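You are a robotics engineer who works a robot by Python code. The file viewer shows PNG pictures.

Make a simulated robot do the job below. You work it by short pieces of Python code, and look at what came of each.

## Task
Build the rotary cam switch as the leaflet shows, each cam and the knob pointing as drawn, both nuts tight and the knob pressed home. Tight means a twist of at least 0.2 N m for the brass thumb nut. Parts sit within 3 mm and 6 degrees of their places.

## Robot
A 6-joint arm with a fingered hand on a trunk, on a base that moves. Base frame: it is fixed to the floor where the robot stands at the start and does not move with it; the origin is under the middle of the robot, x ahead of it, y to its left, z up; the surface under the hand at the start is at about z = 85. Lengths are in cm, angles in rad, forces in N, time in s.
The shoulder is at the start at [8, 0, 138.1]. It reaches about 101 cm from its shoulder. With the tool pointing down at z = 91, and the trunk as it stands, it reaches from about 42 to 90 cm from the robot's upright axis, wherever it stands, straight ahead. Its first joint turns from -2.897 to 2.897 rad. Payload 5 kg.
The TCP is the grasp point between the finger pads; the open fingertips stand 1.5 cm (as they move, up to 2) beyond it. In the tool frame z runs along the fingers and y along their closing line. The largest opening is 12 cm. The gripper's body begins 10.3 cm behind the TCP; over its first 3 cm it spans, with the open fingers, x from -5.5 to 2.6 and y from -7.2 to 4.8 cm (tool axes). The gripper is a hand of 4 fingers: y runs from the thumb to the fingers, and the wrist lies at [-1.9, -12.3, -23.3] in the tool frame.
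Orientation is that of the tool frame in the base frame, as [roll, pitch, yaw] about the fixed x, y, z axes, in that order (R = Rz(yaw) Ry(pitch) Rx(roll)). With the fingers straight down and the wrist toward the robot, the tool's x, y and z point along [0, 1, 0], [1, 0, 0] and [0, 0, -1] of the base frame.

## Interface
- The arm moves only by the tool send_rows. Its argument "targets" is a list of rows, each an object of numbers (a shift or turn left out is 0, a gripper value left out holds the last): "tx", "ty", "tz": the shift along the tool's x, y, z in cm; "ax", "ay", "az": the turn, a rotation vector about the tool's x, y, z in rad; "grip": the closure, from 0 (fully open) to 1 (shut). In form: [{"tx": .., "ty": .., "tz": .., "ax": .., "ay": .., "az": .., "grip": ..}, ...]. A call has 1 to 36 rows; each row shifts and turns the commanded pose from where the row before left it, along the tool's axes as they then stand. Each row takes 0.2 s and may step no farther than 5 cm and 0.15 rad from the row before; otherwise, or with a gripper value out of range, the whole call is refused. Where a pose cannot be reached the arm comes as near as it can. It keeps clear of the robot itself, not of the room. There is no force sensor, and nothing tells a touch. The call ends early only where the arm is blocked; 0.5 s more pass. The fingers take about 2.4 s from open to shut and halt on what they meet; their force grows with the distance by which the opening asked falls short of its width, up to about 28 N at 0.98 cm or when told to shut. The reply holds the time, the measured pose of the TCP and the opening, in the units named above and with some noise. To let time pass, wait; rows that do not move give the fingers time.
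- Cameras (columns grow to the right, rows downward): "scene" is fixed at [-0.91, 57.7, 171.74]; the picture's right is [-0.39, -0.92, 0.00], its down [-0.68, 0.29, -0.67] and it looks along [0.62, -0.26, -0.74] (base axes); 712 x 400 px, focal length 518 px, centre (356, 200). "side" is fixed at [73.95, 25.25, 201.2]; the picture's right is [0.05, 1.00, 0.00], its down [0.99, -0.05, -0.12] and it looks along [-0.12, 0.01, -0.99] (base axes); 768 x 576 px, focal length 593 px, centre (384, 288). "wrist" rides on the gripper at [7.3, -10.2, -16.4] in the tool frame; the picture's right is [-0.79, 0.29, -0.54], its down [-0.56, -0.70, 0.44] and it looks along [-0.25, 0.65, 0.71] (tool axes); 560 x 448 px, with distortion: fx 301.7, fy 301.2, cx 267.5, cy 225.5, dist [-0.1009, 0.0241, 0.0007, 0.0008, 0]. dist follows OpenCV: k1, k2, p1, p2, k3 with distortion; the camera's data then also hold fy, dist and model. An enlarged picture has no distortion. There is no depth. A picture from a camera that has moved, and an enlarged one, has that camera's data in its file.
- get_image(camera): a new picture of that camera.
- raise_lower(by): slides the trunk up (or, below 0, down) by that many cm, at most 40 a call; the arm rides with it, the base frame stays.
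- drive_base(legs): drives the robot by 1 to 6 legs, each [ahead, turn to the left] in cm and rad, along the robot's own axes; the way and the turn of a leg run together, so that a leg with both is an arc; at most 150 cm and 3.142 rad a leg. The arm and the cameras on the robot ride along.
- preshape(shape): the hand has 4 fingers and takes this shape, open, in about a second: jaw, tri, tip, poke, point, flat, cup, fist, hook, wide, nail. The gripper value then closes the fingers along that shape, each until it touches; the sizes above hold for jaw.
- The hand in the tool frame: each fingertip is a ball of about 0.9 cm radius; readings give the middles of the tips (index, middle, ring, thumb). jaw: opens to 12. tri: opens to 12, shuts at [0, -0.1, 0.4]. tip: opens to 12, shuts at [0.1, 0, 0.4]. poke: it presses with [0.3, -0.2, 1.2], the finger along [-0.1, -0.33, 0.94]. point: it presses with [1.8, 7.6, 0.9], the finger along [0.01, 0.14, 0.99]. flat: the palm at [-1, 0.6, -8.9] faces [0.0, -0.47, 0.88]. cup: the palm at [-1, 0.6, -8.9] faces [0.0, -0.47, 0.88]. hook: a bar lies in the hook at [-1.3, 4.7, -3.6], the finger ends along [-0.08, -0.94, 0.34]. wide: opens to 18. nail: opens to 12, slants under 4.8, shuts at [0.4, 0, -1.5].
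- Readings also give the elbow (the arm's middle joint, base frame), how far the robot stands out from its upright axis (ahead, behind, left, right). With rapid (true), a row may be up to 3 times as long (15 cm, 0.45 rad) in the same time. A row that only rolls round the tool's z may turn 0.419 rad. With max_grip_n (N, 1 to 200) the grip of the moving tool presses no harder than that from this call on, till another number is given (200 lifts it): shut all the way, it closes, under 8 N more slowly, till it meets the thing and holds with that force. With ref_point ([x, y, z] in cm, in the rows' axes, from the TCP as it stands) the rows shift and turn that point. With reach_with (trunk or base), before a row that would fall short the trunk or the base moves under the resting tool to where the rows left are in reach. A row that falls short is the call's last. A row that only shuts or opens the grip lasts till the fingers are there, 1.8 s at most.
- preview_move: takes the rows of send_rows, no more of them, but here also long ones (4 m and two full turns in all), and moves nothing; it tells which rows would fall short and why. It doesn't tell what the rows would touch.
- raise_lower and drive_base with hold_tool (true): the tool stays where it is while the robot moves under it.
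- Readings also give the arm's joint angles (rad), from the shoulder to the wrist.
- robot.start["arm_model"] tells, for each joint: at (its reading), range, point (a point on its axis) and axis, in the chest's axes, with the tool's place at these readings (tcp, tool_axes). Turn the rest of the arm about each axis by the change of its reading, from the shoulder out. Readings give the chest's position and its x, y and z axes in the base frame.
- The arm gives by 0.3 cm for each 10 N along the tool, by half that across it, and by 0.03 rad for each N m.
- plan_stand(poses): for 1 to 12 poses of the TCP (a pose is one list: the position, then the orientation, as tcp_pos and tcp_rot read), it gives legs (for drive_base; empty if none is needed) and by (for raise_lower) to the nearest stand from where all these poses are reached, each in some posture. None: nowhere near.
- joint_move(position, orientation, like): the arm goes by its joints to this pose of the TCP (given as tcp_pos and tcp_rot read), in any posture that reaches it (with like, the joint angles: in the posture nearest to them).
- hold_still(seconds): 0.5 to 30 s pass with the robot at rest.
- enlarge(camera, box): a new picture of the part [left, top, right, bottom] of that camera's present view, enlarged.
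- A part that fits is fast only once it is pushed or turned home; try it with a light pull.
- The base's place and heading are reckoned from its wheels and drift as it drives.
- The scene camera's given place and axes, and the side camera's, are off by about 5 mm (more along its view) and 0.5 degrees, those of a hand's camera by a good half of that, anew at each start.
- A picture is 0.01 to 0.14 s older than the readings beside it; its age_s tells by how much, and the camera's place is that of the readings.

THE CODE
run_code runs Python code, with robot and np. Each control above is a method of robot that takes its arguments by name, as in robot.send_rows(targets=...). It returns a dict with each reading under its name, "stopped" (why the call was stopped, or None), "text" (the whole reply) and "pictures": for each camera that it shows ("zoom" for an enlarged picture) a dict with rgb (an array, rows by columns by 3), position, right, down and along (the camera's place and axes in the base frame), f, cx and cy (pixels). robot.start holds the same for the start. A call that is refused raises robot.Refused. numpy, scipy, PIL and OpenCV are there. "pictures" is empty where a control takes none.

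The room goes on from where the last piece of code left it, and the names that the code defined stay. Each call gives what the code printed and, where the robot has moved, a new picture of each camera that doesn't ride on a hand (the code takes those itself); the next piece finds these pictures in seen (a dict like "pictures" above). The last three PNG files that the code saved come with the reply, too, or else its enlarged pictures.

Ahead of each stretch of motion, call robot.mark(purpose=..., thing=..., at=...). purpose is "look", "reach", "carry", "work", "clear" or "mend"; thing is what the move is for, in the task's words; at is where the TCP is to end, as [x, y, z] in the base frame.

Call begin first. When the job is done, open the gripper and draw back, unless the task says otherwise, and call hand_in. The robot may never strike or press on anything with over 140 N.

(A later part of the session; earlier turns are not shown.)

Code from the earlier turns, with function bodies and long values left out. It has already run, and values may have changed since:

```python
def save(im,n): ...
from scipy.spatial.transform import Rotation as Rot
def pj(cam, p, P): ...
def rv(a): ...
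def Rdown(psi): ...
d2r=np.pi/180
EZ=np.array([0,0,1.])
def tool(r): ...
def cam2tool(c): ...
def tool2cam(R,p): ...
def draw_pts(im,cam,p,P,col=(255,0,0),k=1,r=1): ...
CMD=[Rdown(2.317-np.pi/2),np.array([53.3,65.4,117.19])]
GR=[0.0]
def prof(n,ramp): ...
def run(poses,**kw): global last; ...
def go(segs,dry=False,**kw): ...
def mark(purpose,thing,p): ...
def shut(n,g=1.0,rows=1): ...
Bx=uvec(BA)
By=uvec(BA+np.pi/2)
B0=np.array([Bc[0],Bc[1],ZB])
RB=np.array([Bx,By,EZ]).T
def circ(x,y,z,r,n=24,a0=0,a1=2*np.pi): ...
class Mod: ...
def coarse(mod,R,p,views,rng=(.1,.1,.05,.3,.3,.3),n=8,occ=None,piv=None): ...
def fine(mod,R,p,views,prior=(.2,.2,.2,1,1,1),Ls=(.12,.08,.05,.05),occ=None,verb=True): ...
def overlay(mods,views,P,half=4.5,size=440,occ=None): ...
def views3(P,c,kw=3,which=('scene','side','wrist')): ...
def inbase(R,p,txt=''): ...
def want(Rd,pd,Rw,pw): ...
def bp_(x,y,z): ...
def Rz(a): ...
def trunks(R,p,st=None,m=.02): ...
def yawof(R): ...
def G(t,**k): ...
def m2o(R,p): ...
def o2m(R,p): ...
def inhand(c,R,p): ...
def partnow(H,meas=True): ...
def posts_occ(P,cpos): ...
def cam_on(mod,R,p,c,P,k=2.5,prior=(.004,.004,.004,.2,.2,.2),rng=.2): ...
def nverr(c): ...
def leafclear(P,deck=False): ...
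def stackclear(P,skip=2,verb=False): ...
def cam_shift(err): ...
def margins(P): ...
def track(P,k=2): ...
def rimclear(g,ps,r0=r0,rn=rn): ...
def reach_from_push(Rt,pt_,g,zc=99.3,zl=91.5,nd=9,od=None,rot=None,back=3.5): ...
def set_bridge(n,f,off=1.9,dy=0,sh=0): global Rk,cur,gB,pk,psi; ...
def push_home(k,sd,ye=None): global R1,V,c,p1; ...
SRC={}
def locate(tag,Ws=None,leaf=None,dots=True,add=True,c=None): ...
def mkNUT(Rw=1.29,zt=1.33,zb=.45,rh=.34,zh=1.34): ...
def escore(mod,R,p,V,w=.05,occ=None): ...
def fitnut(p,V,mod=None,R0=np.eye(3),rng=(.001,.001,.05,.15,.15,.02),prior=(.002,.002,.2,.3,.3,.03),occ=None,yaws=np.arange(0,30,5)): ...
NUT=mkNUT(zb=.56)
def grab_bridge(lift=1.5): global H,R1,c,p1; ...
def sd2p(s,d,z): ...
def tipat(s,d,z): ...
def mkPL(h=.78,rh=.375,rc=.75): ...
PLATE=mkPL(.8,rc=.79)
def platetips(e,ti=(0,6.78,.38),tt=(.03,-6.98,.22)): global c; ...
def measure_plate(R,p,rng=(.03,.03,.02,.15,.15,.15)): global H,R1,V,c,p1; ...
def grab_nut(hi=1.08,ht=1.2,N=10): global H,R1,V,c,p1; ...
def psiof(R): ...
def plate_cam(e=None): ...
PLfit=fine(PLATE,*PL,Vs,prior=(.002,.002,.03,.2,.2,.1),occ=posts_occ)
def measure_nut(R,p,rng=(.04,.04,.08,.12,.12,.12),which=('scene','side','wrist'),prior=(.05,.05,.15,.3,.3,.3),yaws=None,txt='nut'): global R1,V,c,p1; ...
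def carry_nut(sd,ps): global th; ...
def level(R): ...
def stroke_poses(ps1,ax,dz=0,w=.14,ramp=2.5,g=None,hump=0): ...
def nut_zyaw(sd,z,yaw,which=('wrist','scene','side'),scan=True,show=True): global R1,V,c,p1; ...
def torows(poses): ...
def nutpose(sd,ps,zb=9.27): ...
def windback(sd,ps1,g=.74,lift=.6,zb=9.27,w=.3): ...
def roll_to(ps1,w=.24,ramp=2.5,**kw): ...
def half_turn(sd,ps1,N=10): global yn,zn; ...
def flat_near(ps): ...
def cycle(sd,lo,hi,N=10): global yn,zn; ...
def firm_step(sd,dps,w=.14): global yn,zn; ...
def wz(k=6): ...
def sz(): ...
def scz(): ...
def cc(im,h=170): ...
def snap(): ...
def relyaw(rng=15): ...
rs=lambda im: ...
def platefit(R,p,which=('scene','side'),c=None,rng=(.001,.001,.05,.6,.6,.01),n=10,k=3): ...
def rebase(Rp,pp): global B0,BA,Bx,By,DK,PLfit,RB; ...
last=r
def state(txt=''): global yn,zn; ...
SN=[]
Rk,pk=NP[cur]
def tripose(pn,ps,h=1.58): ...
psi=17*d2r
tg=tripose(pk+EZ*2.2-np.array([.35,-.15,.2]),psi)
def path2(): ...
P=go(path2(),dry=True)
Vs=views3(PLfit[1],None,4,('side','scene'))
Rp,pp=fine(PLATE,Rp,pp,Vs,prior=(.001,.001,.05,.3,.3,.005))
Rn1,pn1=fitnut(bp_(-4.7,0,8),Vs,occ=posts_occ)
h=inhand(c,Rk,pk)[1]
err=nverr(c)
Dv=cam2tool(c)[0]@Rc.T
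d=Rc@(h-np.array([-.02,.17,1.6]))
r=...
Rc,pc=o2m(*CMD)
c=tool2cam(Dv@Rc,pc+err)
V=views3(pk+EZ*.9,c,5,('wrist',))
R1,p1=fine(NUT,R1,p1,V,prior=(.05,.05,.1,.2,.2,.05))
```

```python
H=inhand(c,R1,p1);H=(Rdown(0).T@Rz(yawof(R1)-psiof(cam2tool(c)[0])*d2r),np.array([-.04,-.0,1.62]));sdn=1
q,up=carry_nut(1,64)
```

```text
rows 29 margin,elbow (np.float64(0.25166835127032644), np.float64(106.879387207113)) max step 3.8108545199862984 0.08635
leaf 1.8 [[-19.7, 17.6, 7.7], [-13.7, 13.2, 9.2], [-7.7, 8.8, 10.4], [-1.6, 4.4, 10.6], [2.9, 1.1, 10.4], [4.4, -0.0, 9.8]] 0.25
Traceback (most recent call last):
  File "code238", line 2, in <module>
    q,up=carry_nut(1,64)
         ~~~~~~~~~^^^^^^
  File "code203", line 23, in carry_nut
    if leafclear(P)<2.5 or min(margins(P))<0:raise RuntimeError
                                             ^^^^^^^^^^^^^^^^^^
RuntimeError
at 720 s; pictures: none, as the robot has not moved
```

```python
Rt=Rdown(64*d2r);th=(Rt,bp_(4.7,0,9.75)-Rt@H[1]-np.array([.25,-.12,.15]));Rc,pc=o2m(*CMD);zt=th[1][2]+1.2
segs=[dict(R=Rc,p=pc+EZ*3,v=1.6,ramp=2),dict(R=Rdown(30*d2r),p=[68,30,zt-1],ov=2,ramp=4,v=3.8),dict(R=Rt,p=[*th[1][:2],zt],ov=4,ramp=4,v=3.8),G(th,ov=2,n=4)]
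P=go(segs,dry=True);print('leaf',leafclear(P),[(RB.T@(o2m(R,p)[1]+R@H[1]-B0)).round(1).tolist() for R,p,g in P[-13:]],min(margins(P)));print(track(P))
assert leafclear(P)>2.5 and min(margins(P))>0
mark('carry','brass thumb nut',th[1]-EZ*1.3);go(segs);print(last['fingertips'])
q,up=measure_nut(*partnow(H,True))
```

```text
rows 31 margin,elbow (np.float64(0.25166835127032644), np.float64(106.15175956606355)) max step 3.783188575751941 0.05934
leaf 7.2 [[-22.2, 14.4, 10.0], [-18.8, 12.6, 10.1], [-15.5, 10.8, 10.2], [-12.2, 9.0, 10.3], [-8.9, 7.2, 10.4], [-5.5, 5.4, 10.5], [-2.2, 3.6, 10.6], [0.7, 2.0, 10.7], [2.8, 0.8, 10.8], [4.0, 0.2, 10.6], [4.4, -0.1, 10.2], [4.4, -0.1, 9.8], [4.4, -0.1, 9.6]] 0.25
[[62.5, 74.8, 87.2], [62.6, 74.3, 89.5], [63.0, 70.9, 90.5], [63.8, 64.4, 91.8], [64.6, 57.6, 93.1], [65.5, 50.7, 94.5], [66.3, 43.8, 95.8], [67.2, 36.9, 97.2], [68.5, 30.0, 98.2], [70.7, 22.9, 98.7], [73.4, 15.8, 98.9], [76.1, 8.8, 99.1], [78.8, 1.7, 99.3], [80.9, -3.6, 99.4], [81.5, -5.4, 98.9], [81.5, -5.4, 98.3]]
t 726.4 rows 31 tcpM [82.015 -5.575 98.422] meas-cmd [ 0.475 -0.19   0.132] [-0.     0.001 -0.   ] gap 1.66 trunk 145.05
[[1.22, 1.54, 0.49], [-1.12, 1.8, 0.45], [-3.32, -0.52, -7.85], [0.05, -1.86, 0.32]]
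fit n [67, 19, 66] med 0.6 sd [0.008 0.006 0.018 0.009 0.011 0.008]
nut pos [4.929 0.239 9.755] tilt xy deg [-1.4 -1.3] yaw 62.2 psi 63.8 in hand [-0.276  0.118  1.816] verr [ 0.301 -0.091  0.348]
at 726 s; pictures: scene, side, a.png
```

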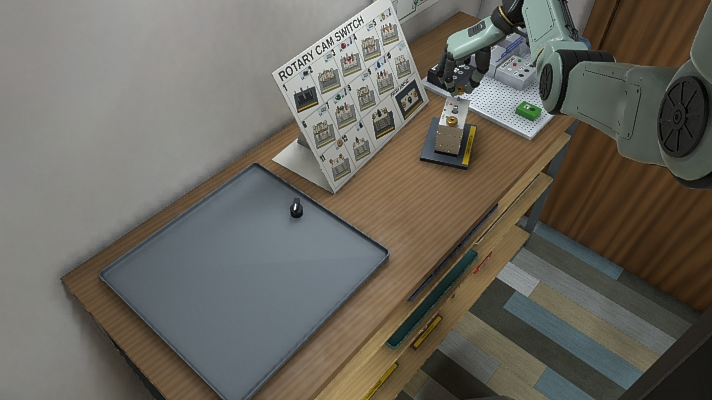

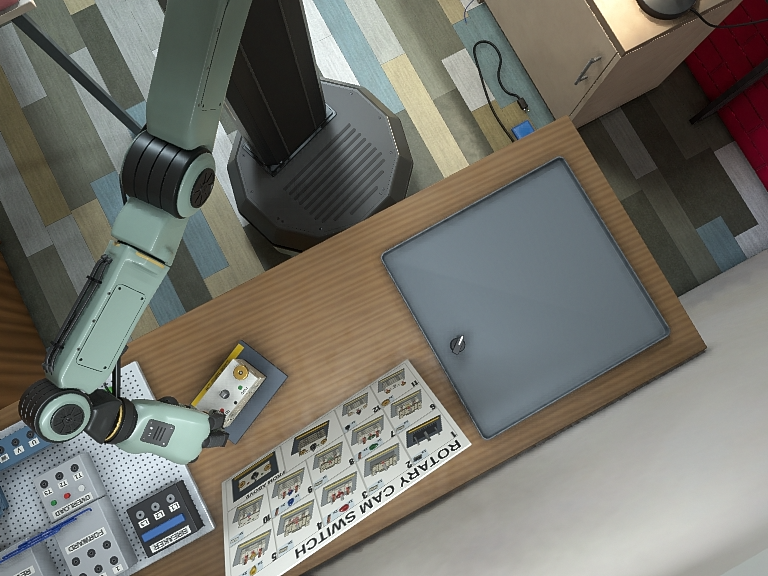

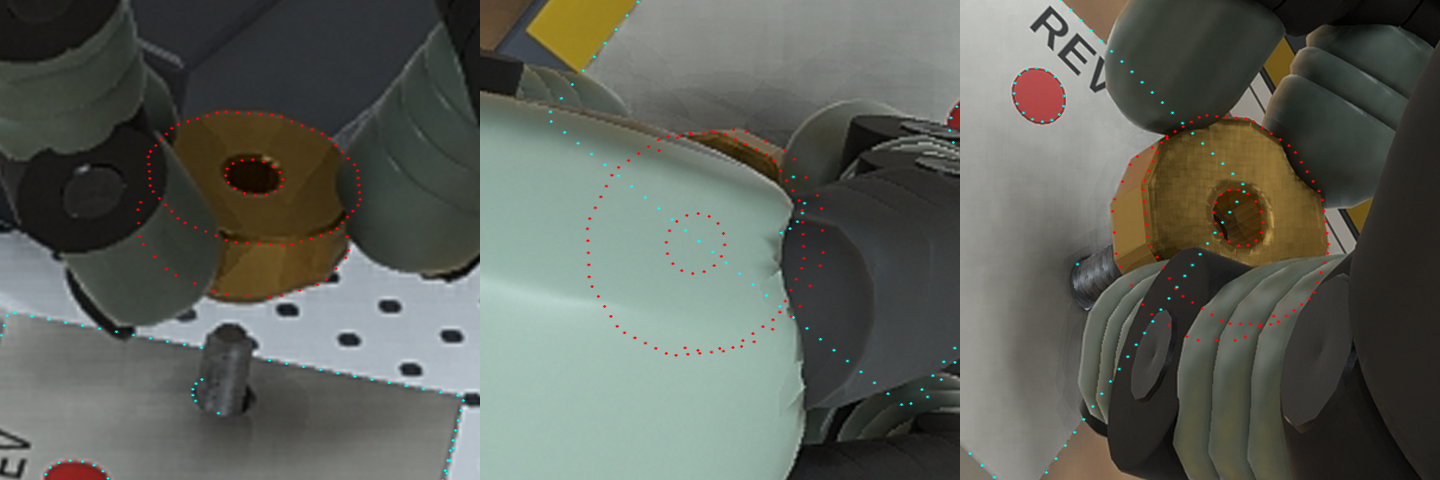

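```python
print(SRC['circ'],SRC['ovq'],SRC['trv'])
ROD=Mod([circ(0,0,0,.2)]) if False else None
ims=[]
for v in Vs:
    P0=bp_(4.705,0,8.7);half=1.2;size=600
    im=overlay([],[v],P0,half,size);s=v.p['f']/np.linalg.norm(P0-v.cam[1]);k=size/(2*half*s);uc=pj(v.cam,v.p,P0)[0]
    q_=dict(f=v.p['f']*k,cx=(v.p['cx']-uc[0]-.5)*k+size/2,cy=(v.p['cy']-uc[1]-.5)*k+size/2)
    a=np.linspace(0,6.28,40)
    for r_,z_,col in[(.2,9.0,(255,0,0)),(.3,8.03,(0,255,255))]:draw_pts(im,v.cam,q_,np.array([bp_(4.705+r_*np.cos(t),r_*np.sin(t),z_) for t in a]),col,r=1)
    ims.append(im)
save(np.hstack(ims),'a.png')
```

```text
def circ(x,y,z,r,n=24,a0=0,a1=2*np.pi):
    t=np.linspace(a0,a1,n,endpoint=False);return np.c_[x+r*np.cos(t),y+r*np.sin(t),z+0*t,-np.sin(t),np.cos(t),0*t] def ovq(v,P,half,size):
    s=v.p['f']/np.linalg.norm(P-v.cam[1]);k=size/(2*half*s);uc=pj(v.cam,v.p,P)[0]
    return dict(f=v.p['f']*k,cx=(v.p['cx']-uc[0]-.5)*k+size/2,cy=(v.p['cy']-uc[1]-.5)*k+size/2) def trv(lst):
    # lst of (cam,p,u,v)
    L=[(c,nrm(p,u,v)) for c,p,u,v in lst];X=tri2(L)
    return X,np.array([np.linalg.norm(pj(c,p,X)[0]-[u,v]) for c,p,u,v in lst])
at 726 s; pictures: a.png
```

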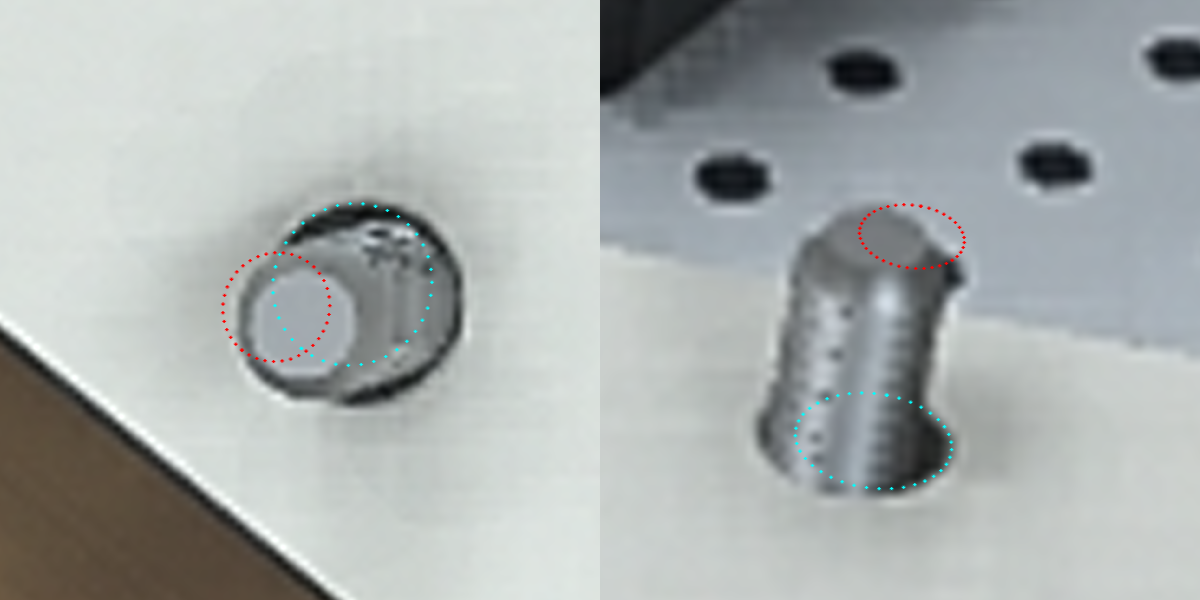

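```python
B0=B0+By*.115-Bx*.015
w_=want(R1,p1,level(R1),bp_(4.705,0,9.15));go([dict(w_,n=3,ramp=1)])
q,up=measure_nut(level(R1),bp_(4.705,0,9.2),which=('scene','wrist'))
```

```text
t 727.5 rows 3 tcpM [81.611 -5.379 97.67 ] meas-cmd [ 0.286 -0.055 -0.034] [-0.004  0.003 -0.   ] gap 1.66 trunk 145.06
fit n [66, 62] med 0.39 sd [0.008 0.005 0.018 0.01  0.01  0.008]
nut pos [4.64  0.021 9.085] tilt xy deg [-0.1 -0.2] yaw 62.3 psi 64.0 in hand [-0.253  0.108  1.793] verr [ 0.312 -0.032  0.251]
at 727 s; pictures: scene, side, a.png
```

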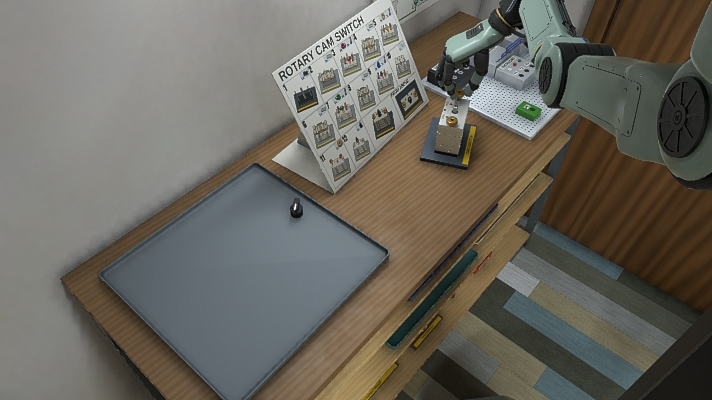

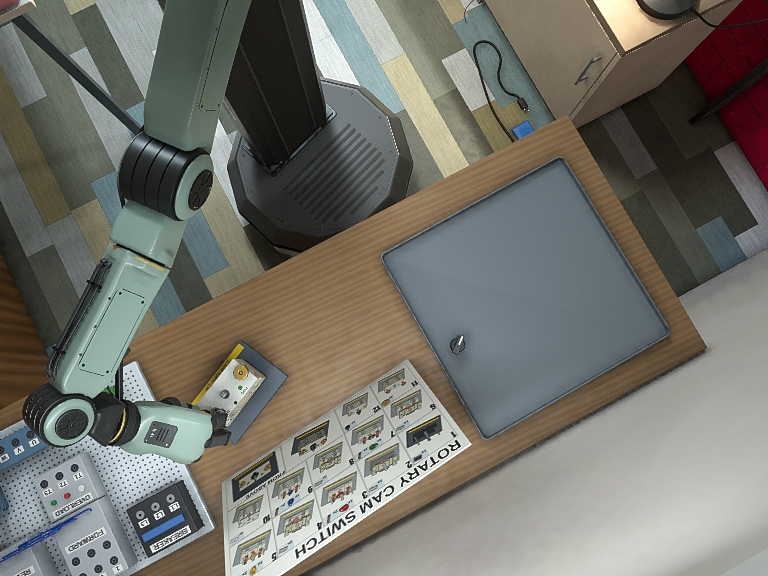

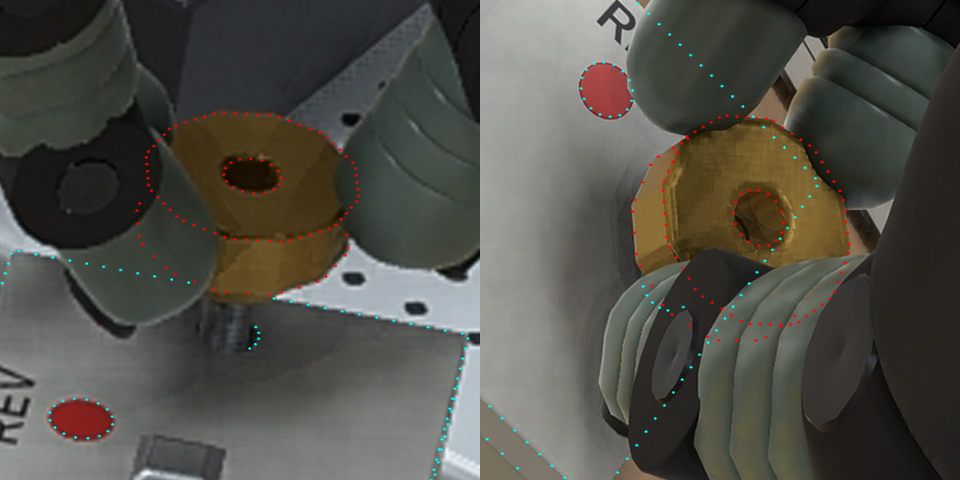

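```python
w_=want(R1,p1,R1,bp_(4.71,0,8.36));go([dict(w_,n=4,ramp=1.5)]);print(last['fingertips'])
q,up=measure_nut(level(R1),bp_(4.705,0,8.45),which=('scene','wrist'))
```

```text
t 728.5 rows 4 tcpM [81.693 -5.477 97.239] meas-cmd [ 0.328 -0.092  0.259] [-0.002  0.002 -0.   ] gap 1.66 trunk 145.06
[[1.22, 1.54, 0.49], [-1.12, 1.8, 0.45], [-3.32, -0.52, -7.85], [0.05, -1.86, 0.32]]
fit n [66, 67] med 0.49 sd [0.009 0.006 0.019 0.012 0.011 0.009]
nut pos [4.732 0.008 8.411] tilt xy deg [-0.6 -0.2] yaw 61.7 psi 63.9 in hand [-0.282  0.15   1.866] verr [ 0.289 -0.059  0.376]
at 729 s; pictures: scene, side, a.png
```

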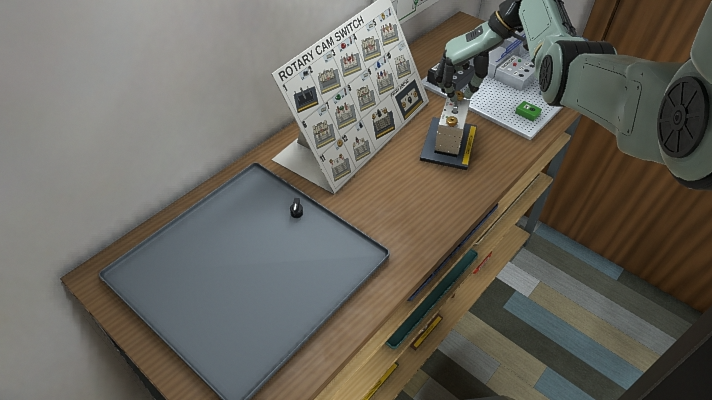

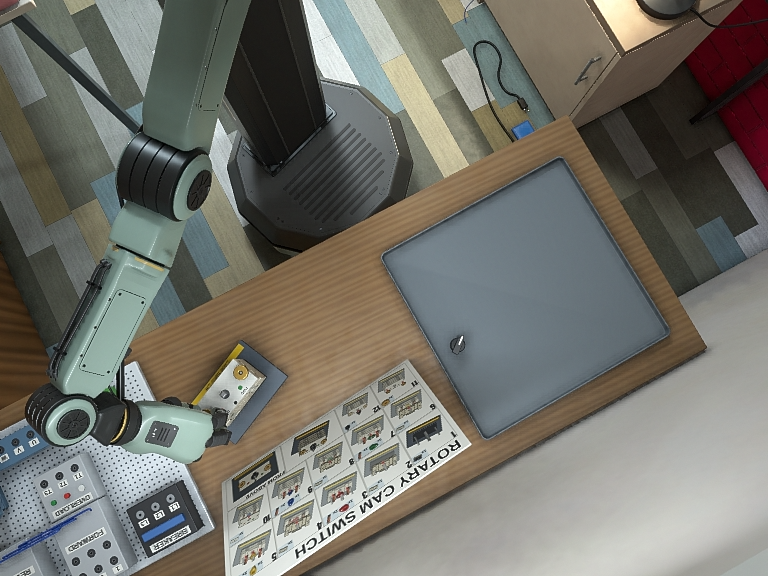

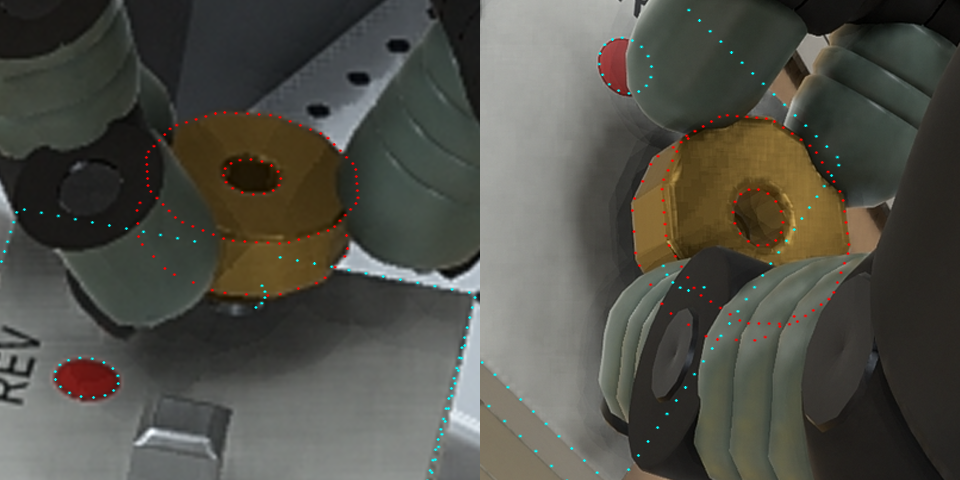

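```python
NC=np.array([-.16,.06,1.6]);Rc,pc=o2m(*CMD);AX=pc+Rc@NC;e_hi=nverr(c)
mark('work','brass thumb nut',pc-EZ*.15)
P=[(*m2o(Rc,pc-EZ*.08),GR[0])];cm=[CMD[0].copy(),CMD[1].copy()];CMD[1]=P[0][1];P+=stroke_poses(-117,AX,-.05);CMD[1]=cm[1]
print(min(margins(P)),leafclear(P));assert min(margins(P))>.01
r=run(P);print(r['fingertips'])
zn,yn=nut_zyaw(1,8.37,yawof(R1)-181*d2r,('wrist','scene','side'));e_lo=nverr(c)
```

```text
0.21 10.8
t 734.2 rows 27 tcpM [82.004 -5.472 97.069] meas-cmd [ 0.408 -0.047  0.219] [-0.003 -0.004  0.003] gap 1.59 trunk 144.88
[[1.01, 1.52, 0.46], [-1.16, 1.67, 0.39], [-3.32, -0.52, -7.85], [-0.03, -1.89, 0.49]]
nut z 8.345 yaw -107.4 psi -116.9 rel 9.5 in hand [-0.1   -0.007  1.836] verr [ 0.311 -0.046  0.404]
at 734 s; pictures: scene, side, a.png
```

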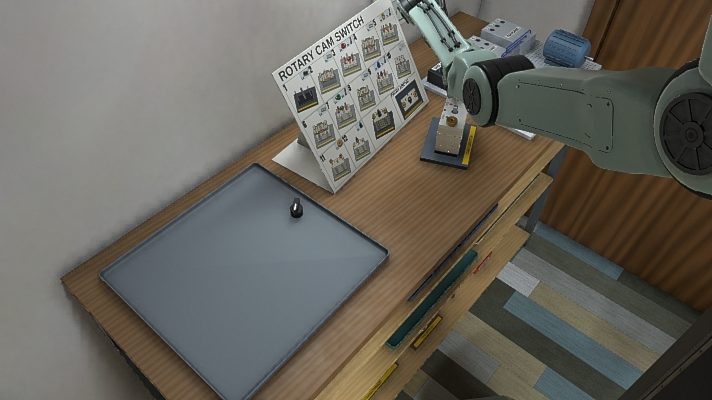

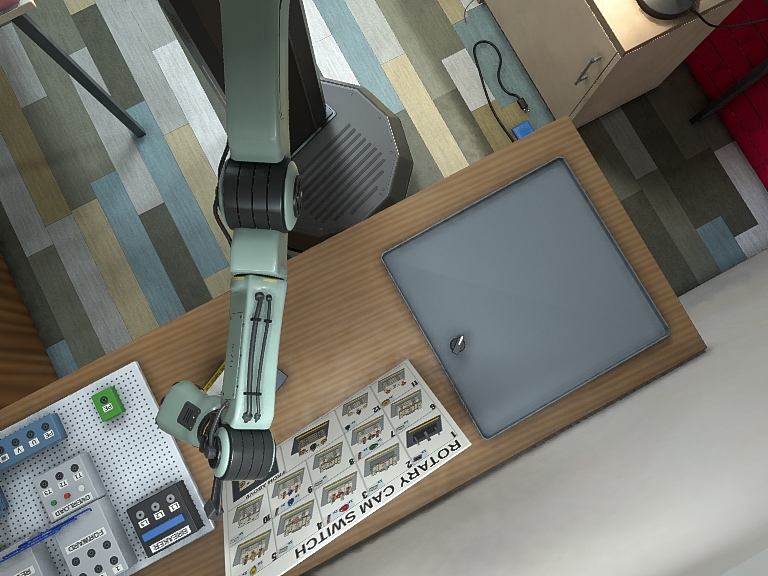

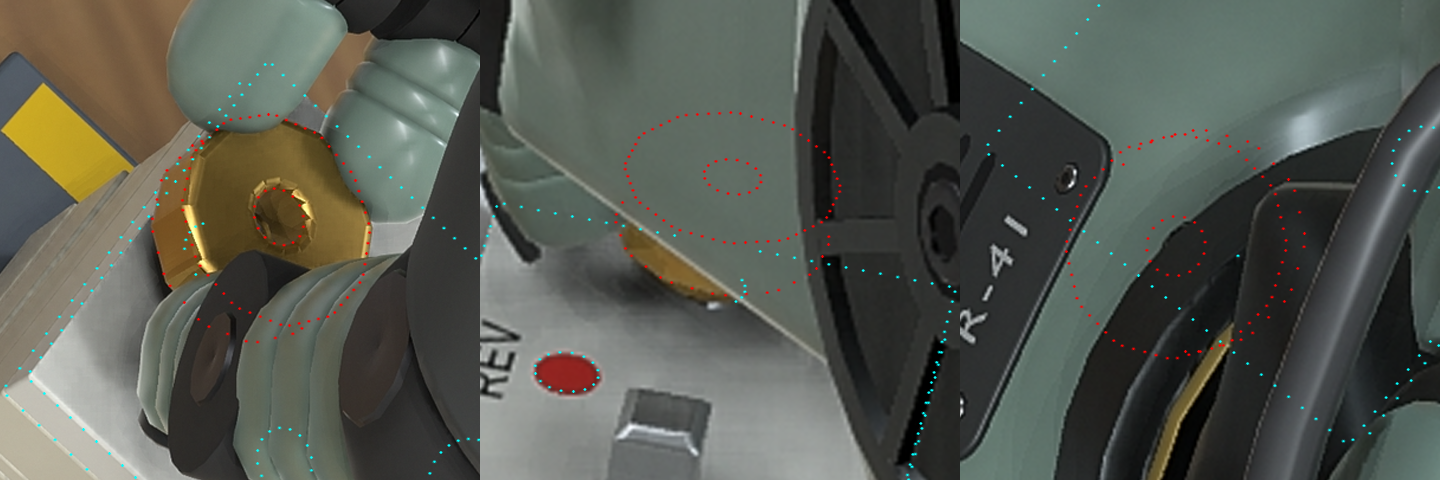

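```python
ER2=np.array([.3,-.05,.25])
def nutpose3(sd,ps,zb):
    R=Rdown(ps*d2r);return R,bp_(sd*4.705,0,zb+.42)-R@np.array([NC[0],NC[1],0])-ER2
def windback3(sd,ps1,zb,g=.73,lift=.7,w=.3):
    Rc,pc=o2m(*CMD);ps0=psiof(Rc);ps0=ps0-360 if ps0>ps1 else ps0
    pt_=nutpose3(sd,ps1,zb)[1];mark('reach','brass thumb nut',pt_)
    run([(CMD[0],CMD[1],g)],max_grip_n=30)
    up=bp_(sd*4.705,0,zb+.42+lift)-ER2;Rd0=Rdown(ps0*d2r);tilt=Rot.from_matrix(Rc@Rd0.T).as_rotvec()
    head=[.04,.12];tail=[.13,.08,.03];tot=(ps1-ps0)*d2r;m=tot-sum(head)-sum(tail);n=int(np.ceil(m/w+1));dd=np.diff(prof(n+2,2.0))[1:-1];st_=head+list(dd/dd.sum()*m)+tail
    P=[];a=ps0*d2r
    for i,s in enumerate(st_):
        a+=s;f=min((i+1)/2,1);j=i-(len(st_)-3)
        p=pc+(up-pc)*f if j<0 else up+(pt_-up)*[.3,.75,1][j]
        P.append((*m2o(rv(tilt*(1-f))@Rdown(a),p),g))
    assert min(margins(P))>.01;return run(P)
r=windback3(1,65,9.42);print(r['fingertips'])
zn,yn=nut_zyaw(1,8.37,yn,('scene','wrist'))
```

```text
t 735.7 rows 1 tcpM [81.945 -5.563 96.969] meas-cmd [ 0.348 -0.137  0.119] [-0.001  0.     0.003] gap 3.28 trunk 145.02
t 739.4 rows 16 tcpM [81.774 -5.535 96.748] meas-cmd [ 0.353 -0.168  0.088] [ 0.001 -0.003  0.002] gap 3.16 trunk 145.03
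[[1.13, 2.42, 0.5], [-1.11, 2.47, 0.52], [-3.4, -0.75, -6.65], [-0.02, -2.71, 0.4]]
nut z 8.378 yaw -107.3 psi 65.0 rel 7.7 in hand [-0.097  0.085  1.515] verr [ 0.332 -0.1    0.301]
at 739 s; pictures: scene, side, a.png
```

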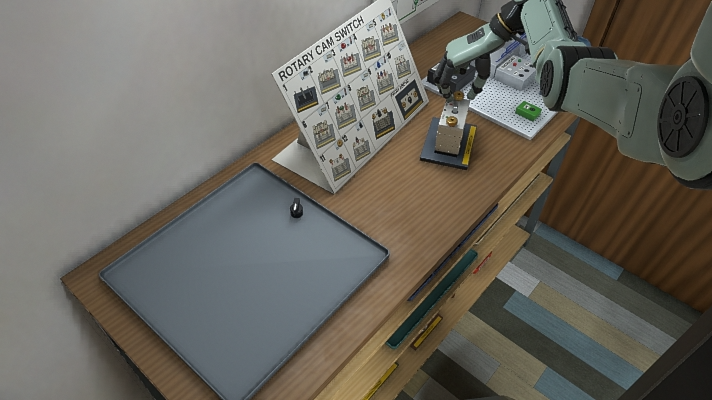

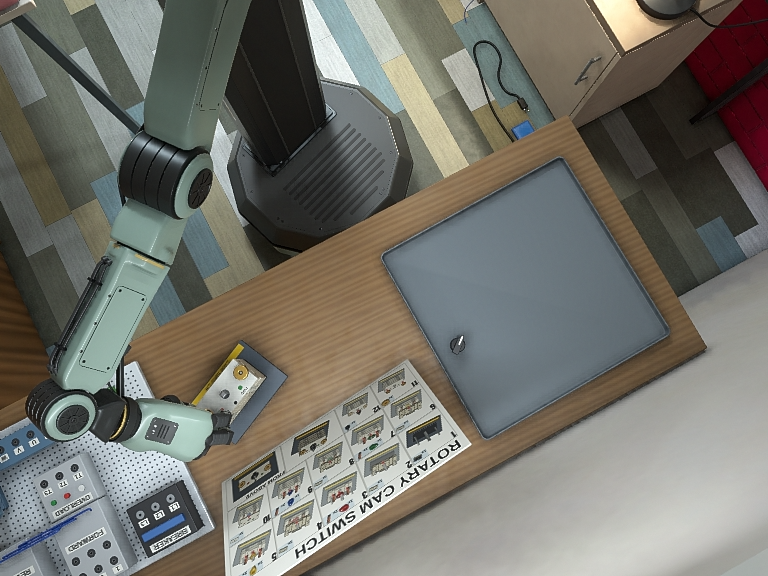

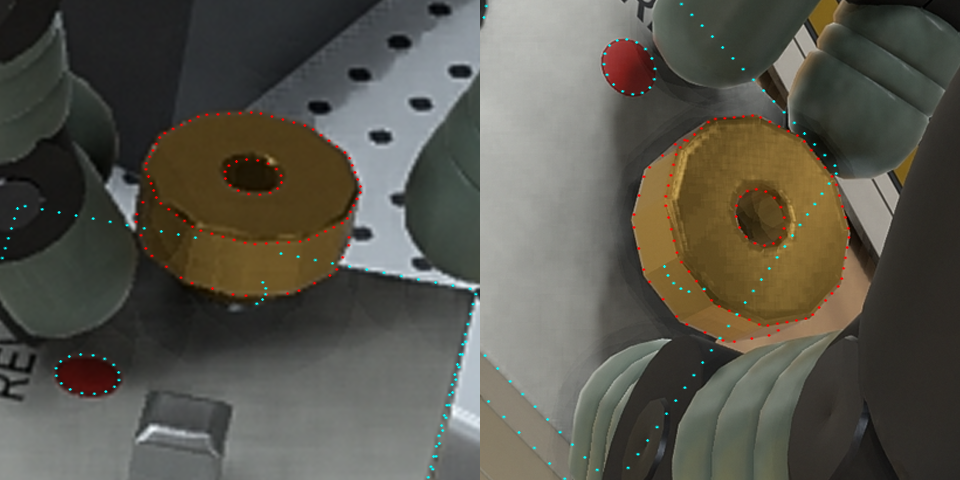

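```python
def cycle3(sd=1,lo=-118,hi=65,N=10):
    global zn,yn
    z0,y0=zn,yn;Rc,pc=o2m(*CMD);ps0=psiof(Rc);mark('work','brass thumb nut',pc)
    shut(N,rows=2);P=stroke_poses(lo,pc+Rc@np.array([-.13,.05,0]),-.05,w=.24);assert min(margins(P))>.01
    r=run(P,rapid=True);print(r['fingertips'][0],r['fingertips'][1],r['fingertips'][3])
    windback3(sd,hi,max(zn-.05+1.05,9.23))
    zn,yn=nut_zyaw(sd,zn-.05,yn+(lo-ps0)*d2r,('scene','wrist'));print('== dz',round(zn-z0,3),'lag',round(((yn-y0)/d2r-(lo-ps0)+15)%30-15,1),'z',round(zn,3));return zn-z0
dz=cycle3()
```

```text
t 741.1 rows 2 tcpM [81.794 -5.514 96.738] meas-cmd [ 0.373 -0.148  0.078] [ 0.001 -0.003  0.002] gap 1.59 trunk 145.02
t 744.6 rows 16 tcpM [82.145 -5.489 96.819] meas-cmd [ 0.446 -0.097  0.208] [-0.007 -0.002  0.001] gap 1.6 trunk 145.02
[1.11, 1.49, 0.47] [-1.16, 1.69, 0.44] [-0.05, -1.92, 0.28]
t 746.2 rows 1 tcpM [82.076 -5.59  96.758] meas-cmd [ 0.376 -0.197  0.148] [-0.005  0.001  0.004] gap 3.27 trunk 145.02
t 749.7 rows 16 tcpM [81.763 -5.465 96.759] meas-cmd [ 0.343 -0.097  0.14 ] [ 0.002 -0.     0.001] gap 3.27 trunk 145.02
nut z 8.322 yaw 72.2 psi 65.1 rel 7.1 in hand [-0.117  0.105  1.523] verr [ 0.315 -0.115  0.295]
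== dz -0.056 lag 2.5 z 8.322
at 750 s; pictures: scene, side, a.png
```

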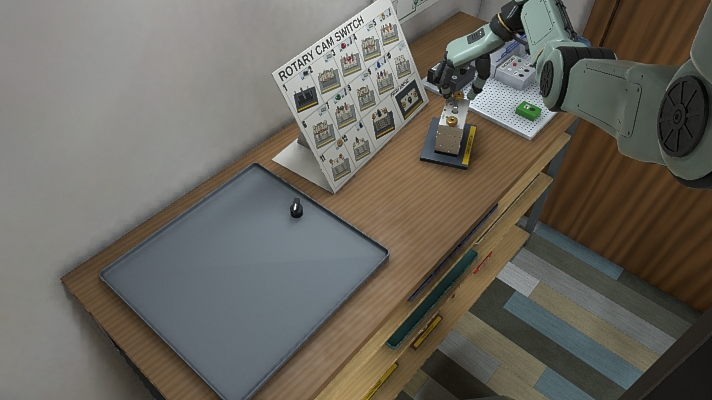

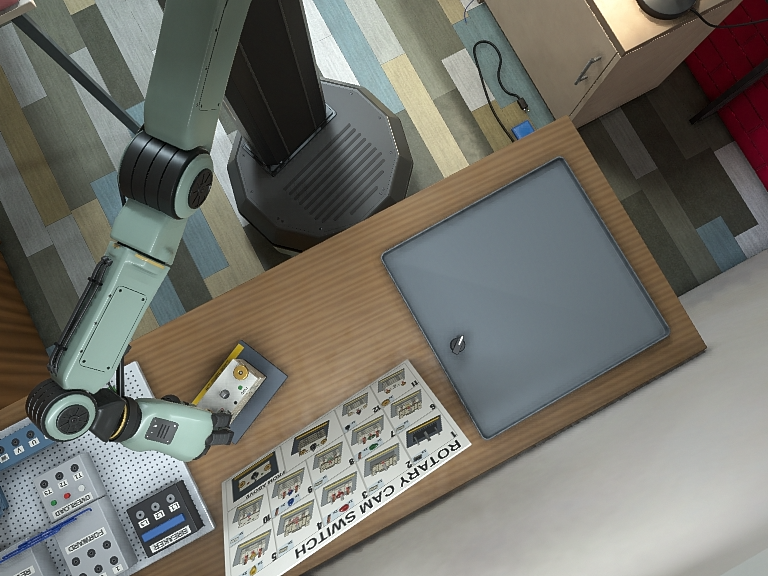

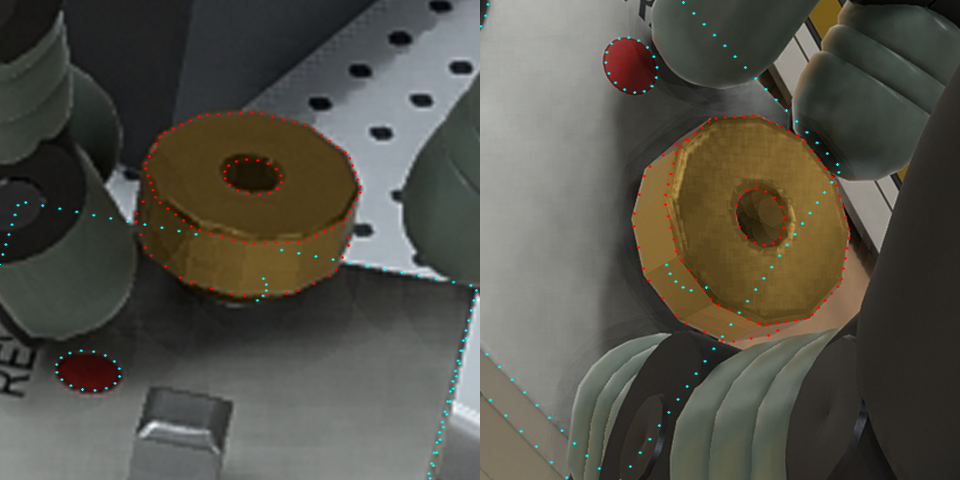

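```python
for i in range(6):
    dz=cycle3()
    if dz>-.025 or zn<8.045:break
```

```text
t 751.4 rows 2 tcpM [81.773 -5.434 96.739] meas-cmd [ 0.353 -0.067  0.12 ] [ 0.002  0.002 -0.001] gap 1.76 trunk 145.02
t 755.0 rows 16 tcpM [82.086 -5.631 96.858] meas-cmd [ 0.386 -0.237  0.29 ] [-0.01  -0.002 -0.002] gap 1.64 trunk 144.89
[1.17, 1.47, 0.5] [-1.08, 1.75, 0.4] [0.04, -1.89, 0.31]
t 756.6 rows 1 tcpM [82.046 -5.571 96.798] meas-cmd [ 0.346 -0.177  0.23 ] [-0.005 -0.001  0.001] gap 3.31 trunk 144.96
t 760.2 rows 16 tcpM [81.896 -5.603 96.838] meas-cmd [ 0.473 -0.237  0.276] [ 0.001 -0.004  0.002] gap 3.31 trunk 144.95
nut z 8.283 yaw -108.2 psi 64.9 rel 6.9 in hand [-0.03   0.137  1.592] verr [ 0.374 -0.173  0.381]
== dz -0.039 lag 2.6 z 8.283
t 761.9 rows 2 tcpM [82.015 -5.541 96.718] meas-cmd [ 0.593 -0.177  0.156] [ 0.001 -0.004  0.001] gap 1.77 trunk 144.95
t 765.6 rows 16 tcpM [82.164 -5.469 96.839] meas-cmd [ 0.466 -0.077  0.326] [-0.001  0.005 -0.005] gap 1.65 trunk 144.95
[1.1, 1.4, 0.56] [-1.11, 1.76, 0.44] [-0.1, -1.91, 0.28]
t 767.3 rows 1 tcpM [82.005 -5.562 96.899] meas-cmd [ 0.306 -0.167  0.386] [-0.     0.003 -0.003] gap 3.28 trunk 144.97
t 771.1 rows 16 tcpM [81.866 -5.624 96.758] meas-cmd [ 0.443 -0.257  0.235] [ 0.    -0.001  0.001] gap 3.28 trunk 144.97
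nut z 8.243 yaw 73.1 psi 64.8 rel 8.3 in hand [-0.095  0.108  1.669] verr [ 0.316 -0.118  0.458]
== dz -0.04 lag 4.2 z 8.243
t 772.8 rows 2 tcpM [81.764 -5.485 96.849] meas-cmd [ 0.343 -0.117  0.325] [ 0.    -0.001  0.001] gap 1.7 trunk 144.96
t 776.4 rows 16 tcpM [82.172 -5.339 96.769] meas-cmd [0.476 0.053 0.295] [-0.001  0.001 -0.001] gap 1.64 trunk 144.94
[1.16, 1.43, 0.46] [-1.17, 1.64, 0.39] [-0.01, -1.94, 0.25]
t 778.1 rows 1 tcpM [82.066 -5.591 96.748] meas-cmd [ 0.366 -0.197  0.275] [ 0.002 -0.002  0.   ] gap 3.33 trunk 145.08
t 781.9 rows 16 tcpM [81.734 -5.475 96.738] meas-cmd [ 0.313 -0.107  0.255] [ 0.001 -0.004  0.003] gap 3.34 trunk 145.09
nut z 8.19 yaw -108.5 psi 65.0 rel 6.4 in hand [-0.127  0.075  1.747] verr [ 0.301 -0.079  0.522]
== dz -0.053 lag 1.4 z 8.19
t 783.6 rows 2 tcpM [81.733 -5.435 96.708] meas-cmd [ 0.313 -0.067  0.225] [ 0.001 -0.004  0.003] gap 1.75 trunk 145.08
t 787.2 rows 16 tcpM [82.203 -5.399 96.889] meas-cmd [ 0.506 -0.007  0.455] [-0.005  0.002 -0.008] gap 1.68 trunk 144.99
[1.24, 1.37, 0.49] [-1.18, 1.64, 0.38] [-0.05, -1.91, 0.39]
t 788.9 rows 1 tcpM [82.055 -5.501 96.789] meas-cmd [ 0.356 -0.107  0.355] [-0.004  0.    -0.002] gap 3.4 trunk 144.99
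t 792.7 rows 16 tcpM [81.724 -5.506 96.889] meas-cmd [ 0.303 -0.137  0.418] [-0.001 -0.002 -0.001] gap 3.41 trunk 144.99
nut z 8.14 yaw 69.8 psi 64.8 rel 4.9 in hand [-0.181  0.069  1.848] verr [ 0.253 -0.052  0.586]
== dz -0.049 lag 1.3 z 8.14
t 794.6 rows 2 tcpM [81.763 -5.455 96.839] meas-cmd [ 0.343 -0.087  0.368] [-0.001 -0.002 -0.001] gap 1.76 trunk 144.98
t 798.2 rows 16 tcpM [82.195 -5.539 96.989] meas-cmd [ 0.496 -0.147  0.568] [-0.008 -0.002  0.001] gap 1.8 trunk 144.89
[1.06, 1.31, 0.44] [-1.17, 1.7, 0.39] [-0.03, -1.88, 0.35]
t 799.6 rows 1 tcpM [82.033 -5.411 96.899] meas-cmd [ 0.336 -0.017  0.478] [-0.004  0.002  0.003] gap 3.05 trunk 145.03
t 803.2 rows 16 tcpM [81.833 -5.404 96.999] meas-cmd [ 0.413 -0.037  0.528] [ 0.001 -0.004  0.005] gap 3.04 trunk 145.04
nut z 8.084 yaw -108.8 psi 65.1 rel 6.1 in hand [-0.128  0.006  1.984] verr [ 0.327 -0.018  0.666]
== dz -0.057 lag 4.4 z 8.084
t 804.5 rows 2 tcpM [81.822 -5.354 96.979] meas-cmd [0.403 0.013 0.508] [ 0.001 -0.003  0.002] gap 1.67 trunk 145.03
t 808.1 rows 16 tcpM [82.025 -5.522 97.3  ] meas-cmd [ 0.326 -0.127  0.878] [-0.002 -0.009  0.002] gap 1.19 trunk 145.01
[1.06, 1.14, 0.42] [-1.2, 1.46, 0.38] [-0.16, -1.64, 0.35]
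t 809.7 rows 1 tcpM [82.014 -5.481 96.899] meas-cmd [ 0.316 -0.087  0.478] [-0.001 -0.002  0.002] gap 3.46 trunk 145.01
t 813.3 rows 16 tcpM [81.632 -5.387 96.969] meas-cmd [ 0.213 -0.017  0.498] [-0.002 -0.003  0.   ] gap 3.47 trunk 145.01
nut z 8.035 yaw 50.7 psi 64.9 rel -14.3 in hand [-0.193  0.033  1.997] verr [ 0.258 -0.015  0.63 ]
== dz -0.048 lag 12.5 z 8.035
at 813 s; pictures: scene, side, a.png
```

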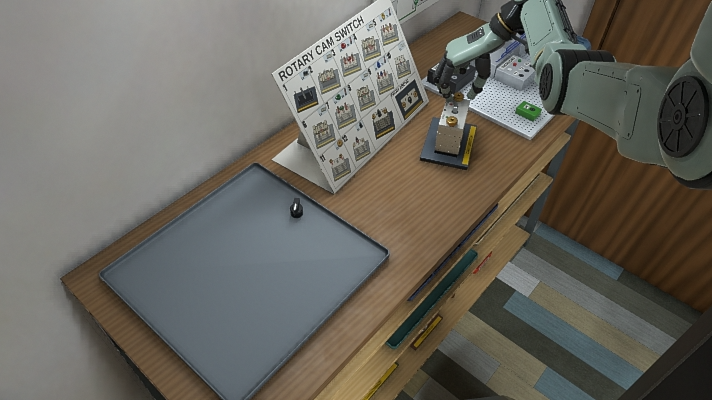

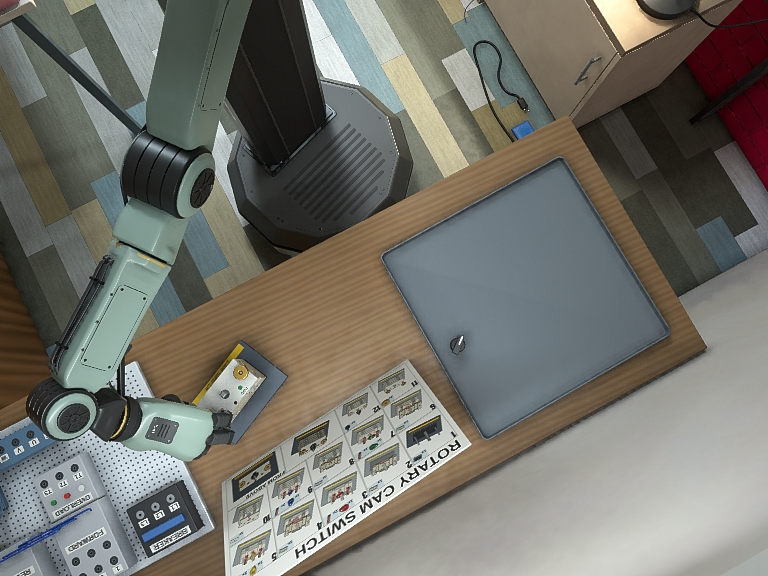

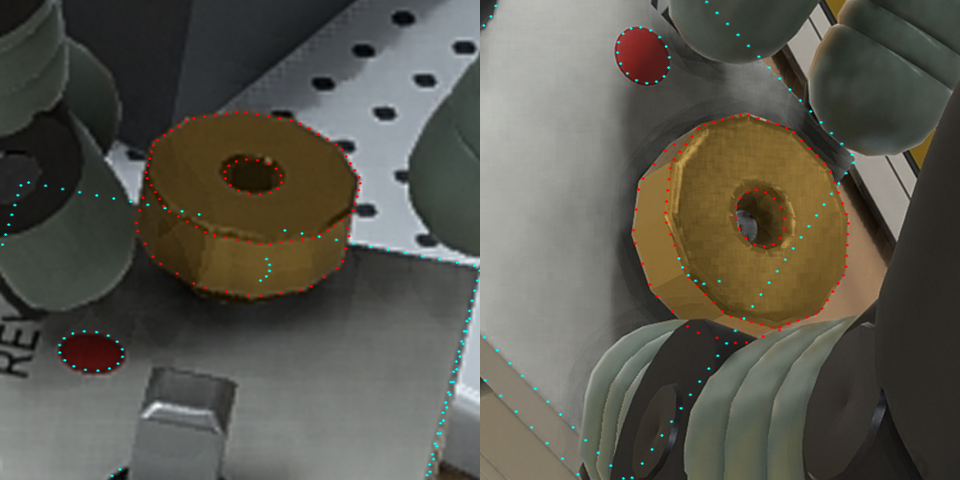

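```python
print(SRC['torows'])
CMD[1]=CMD[1]+EZ*.4
Rc,pc=o2m(*CMD);h=inhand(c,R1,p1)[1];d=Rc@(h-np.array([-.13,.06,1.62]));mark('work','brass thumb nut',pc+d)
run([(*m2o(Rc,pc+d*.6),GR[0]),(*m2o(Rc,pc+d),GR[0])]);r=shut(12,rows=2);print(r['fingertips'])
sdn=1
def turn3(dps,w=.14,ramp=2):
    Rc,pc=o2m(*CMD);P=stroke_poses(psiof(Rc)-dps,pc+Rc@np.array([-.13,.05,0]),0,w=w,ramp=ramp);assert min(margins(P))>.01
    r=run(P);print(r['fingertips'][0],r['fingertips'][1],r['fingertips'][3],'psi',round(psiof(o2m(*CMD)[0]),1));return r
SN=[snap()];rel0=relyaw()
turn3(105);SN.append(snap());rel=relyaw()
save(np.hstack([np.vstack([s[:,:400],s[:,400:800]]) for s in SN[-3:]]),'a.png')
```

```text
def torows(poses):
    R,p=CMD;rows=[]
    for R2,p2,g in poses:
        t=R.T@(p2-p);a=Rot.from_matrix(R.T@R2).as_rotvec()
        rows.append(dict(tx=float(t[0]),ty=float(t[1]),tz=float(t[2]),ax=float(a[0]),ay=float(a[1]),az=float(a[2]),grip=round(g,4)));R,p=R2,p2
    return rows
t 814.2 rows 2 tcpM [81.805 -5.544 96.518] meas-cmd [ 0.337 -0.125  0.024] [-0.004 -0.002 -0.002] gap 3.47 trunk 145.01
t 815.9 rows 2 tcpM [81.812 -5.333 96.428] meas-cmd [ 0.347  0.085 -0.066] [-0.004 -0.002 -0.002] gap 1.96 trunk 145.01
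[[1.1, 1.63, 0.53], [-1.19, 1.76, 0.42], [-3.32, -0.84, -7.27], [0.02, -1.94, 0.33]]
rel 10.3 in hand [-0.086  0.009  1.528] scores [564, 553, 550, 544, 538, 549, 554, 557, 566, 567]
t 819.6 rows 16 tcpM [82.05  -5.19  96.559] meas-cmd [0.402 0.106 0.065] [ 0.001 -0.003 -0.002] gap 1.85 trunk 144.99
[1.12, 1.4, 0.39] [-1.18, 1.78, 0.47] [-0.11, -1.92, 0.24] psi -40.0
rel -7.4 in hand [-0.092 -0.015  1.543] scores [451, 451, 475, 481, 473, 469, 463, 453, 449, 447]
at 820 s; pictures: scene, side, a.png
```

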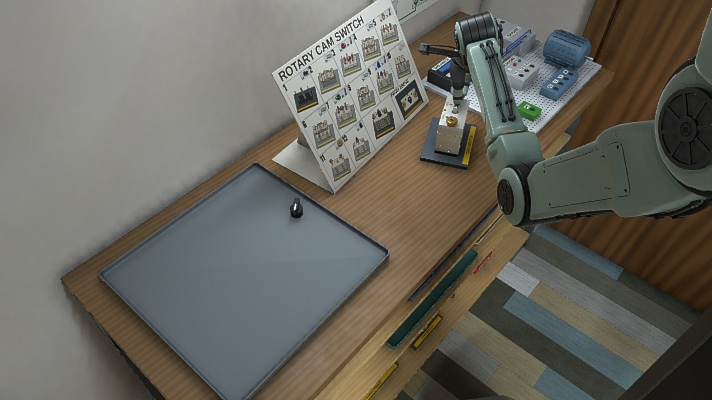

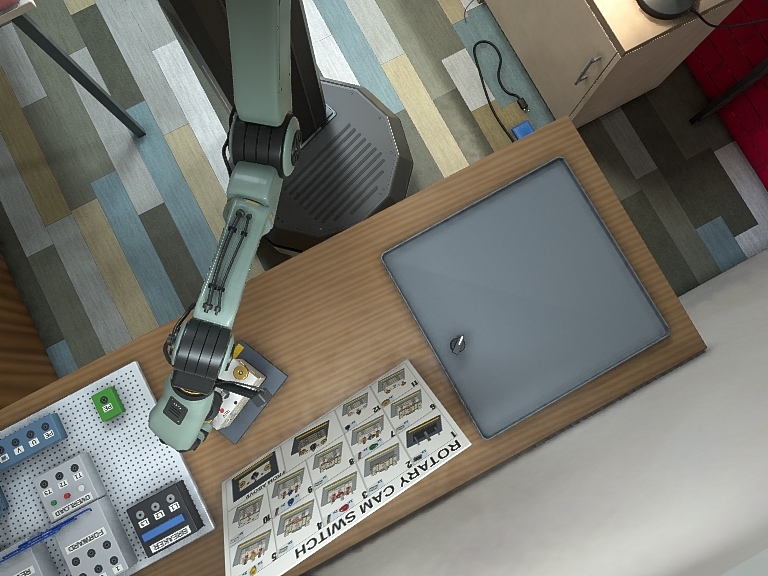

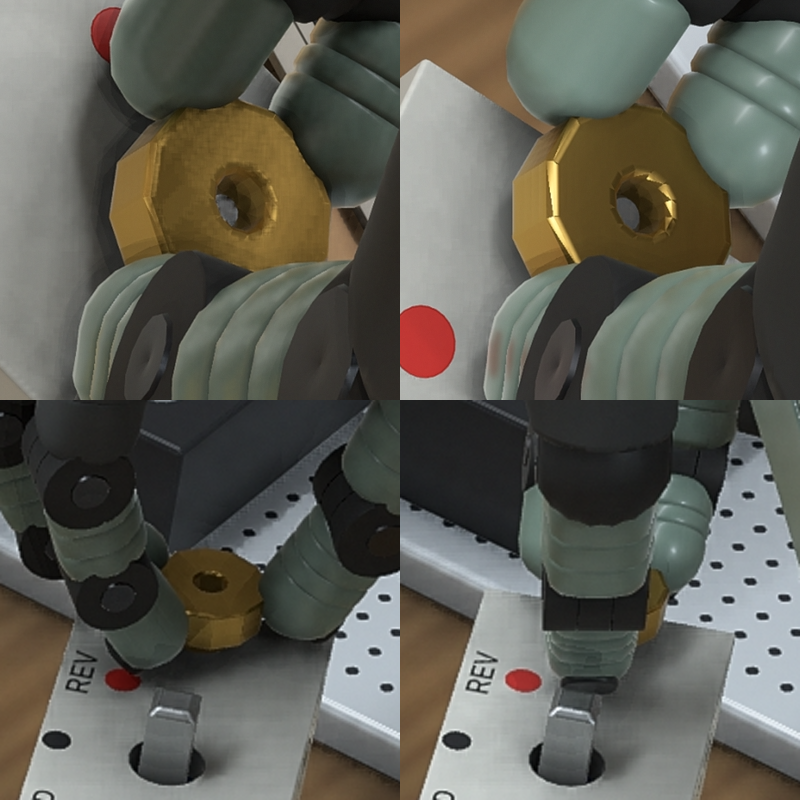

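```python
r=shut(28,rows=2);print(r['fingertips']);SN.append(snap());rel0=relyaw()
turn3(20,w=.09,ramp=1.3);SN.append(snap());rel=relyaw()
save(np.hstack([np.vstack([s[:,:400],s[:,400:800]]) for s in SN[-3:]]),'a.png')
```

```text
t 820.3 rows 2 tcpM [82.03  -5.21  96.559] meas-cmd [0.382 0.086 0.065] [ 0.    -0.002 -0.002] gap 1.58 trunk 144.99
[[1.14, 1.38, 0.37], [-1.17, 1.6, 0.39], [-3.34, -0.52, -7.71], [-0.1, -1.75, 0.33]]
rel -12.9 in hand [-0.052 -0.049  1.508] scores [419, 438, 437, 430, 417, 413, 413, 413, 412, 417]
t 822.0 rows 6 tcpM [82.192 -5.288 96.539] meas-cmd [0.5   0.03  0.045] [ 0.001 -0.002  0.003] gap 1.49 trunk 145.02
[1.14, 1.38, 0.37] [-1.17, 1.66, 0.3] [-0.2, -1.72, 0.36] psi -60.0
rel -10.0 in hand [-0.133 -0.001  1.534] scores [417, 428, 439, 438, 433, 415, 414, 408, 410, 410]
at 822 s; pictures: scene, side, a.png
```

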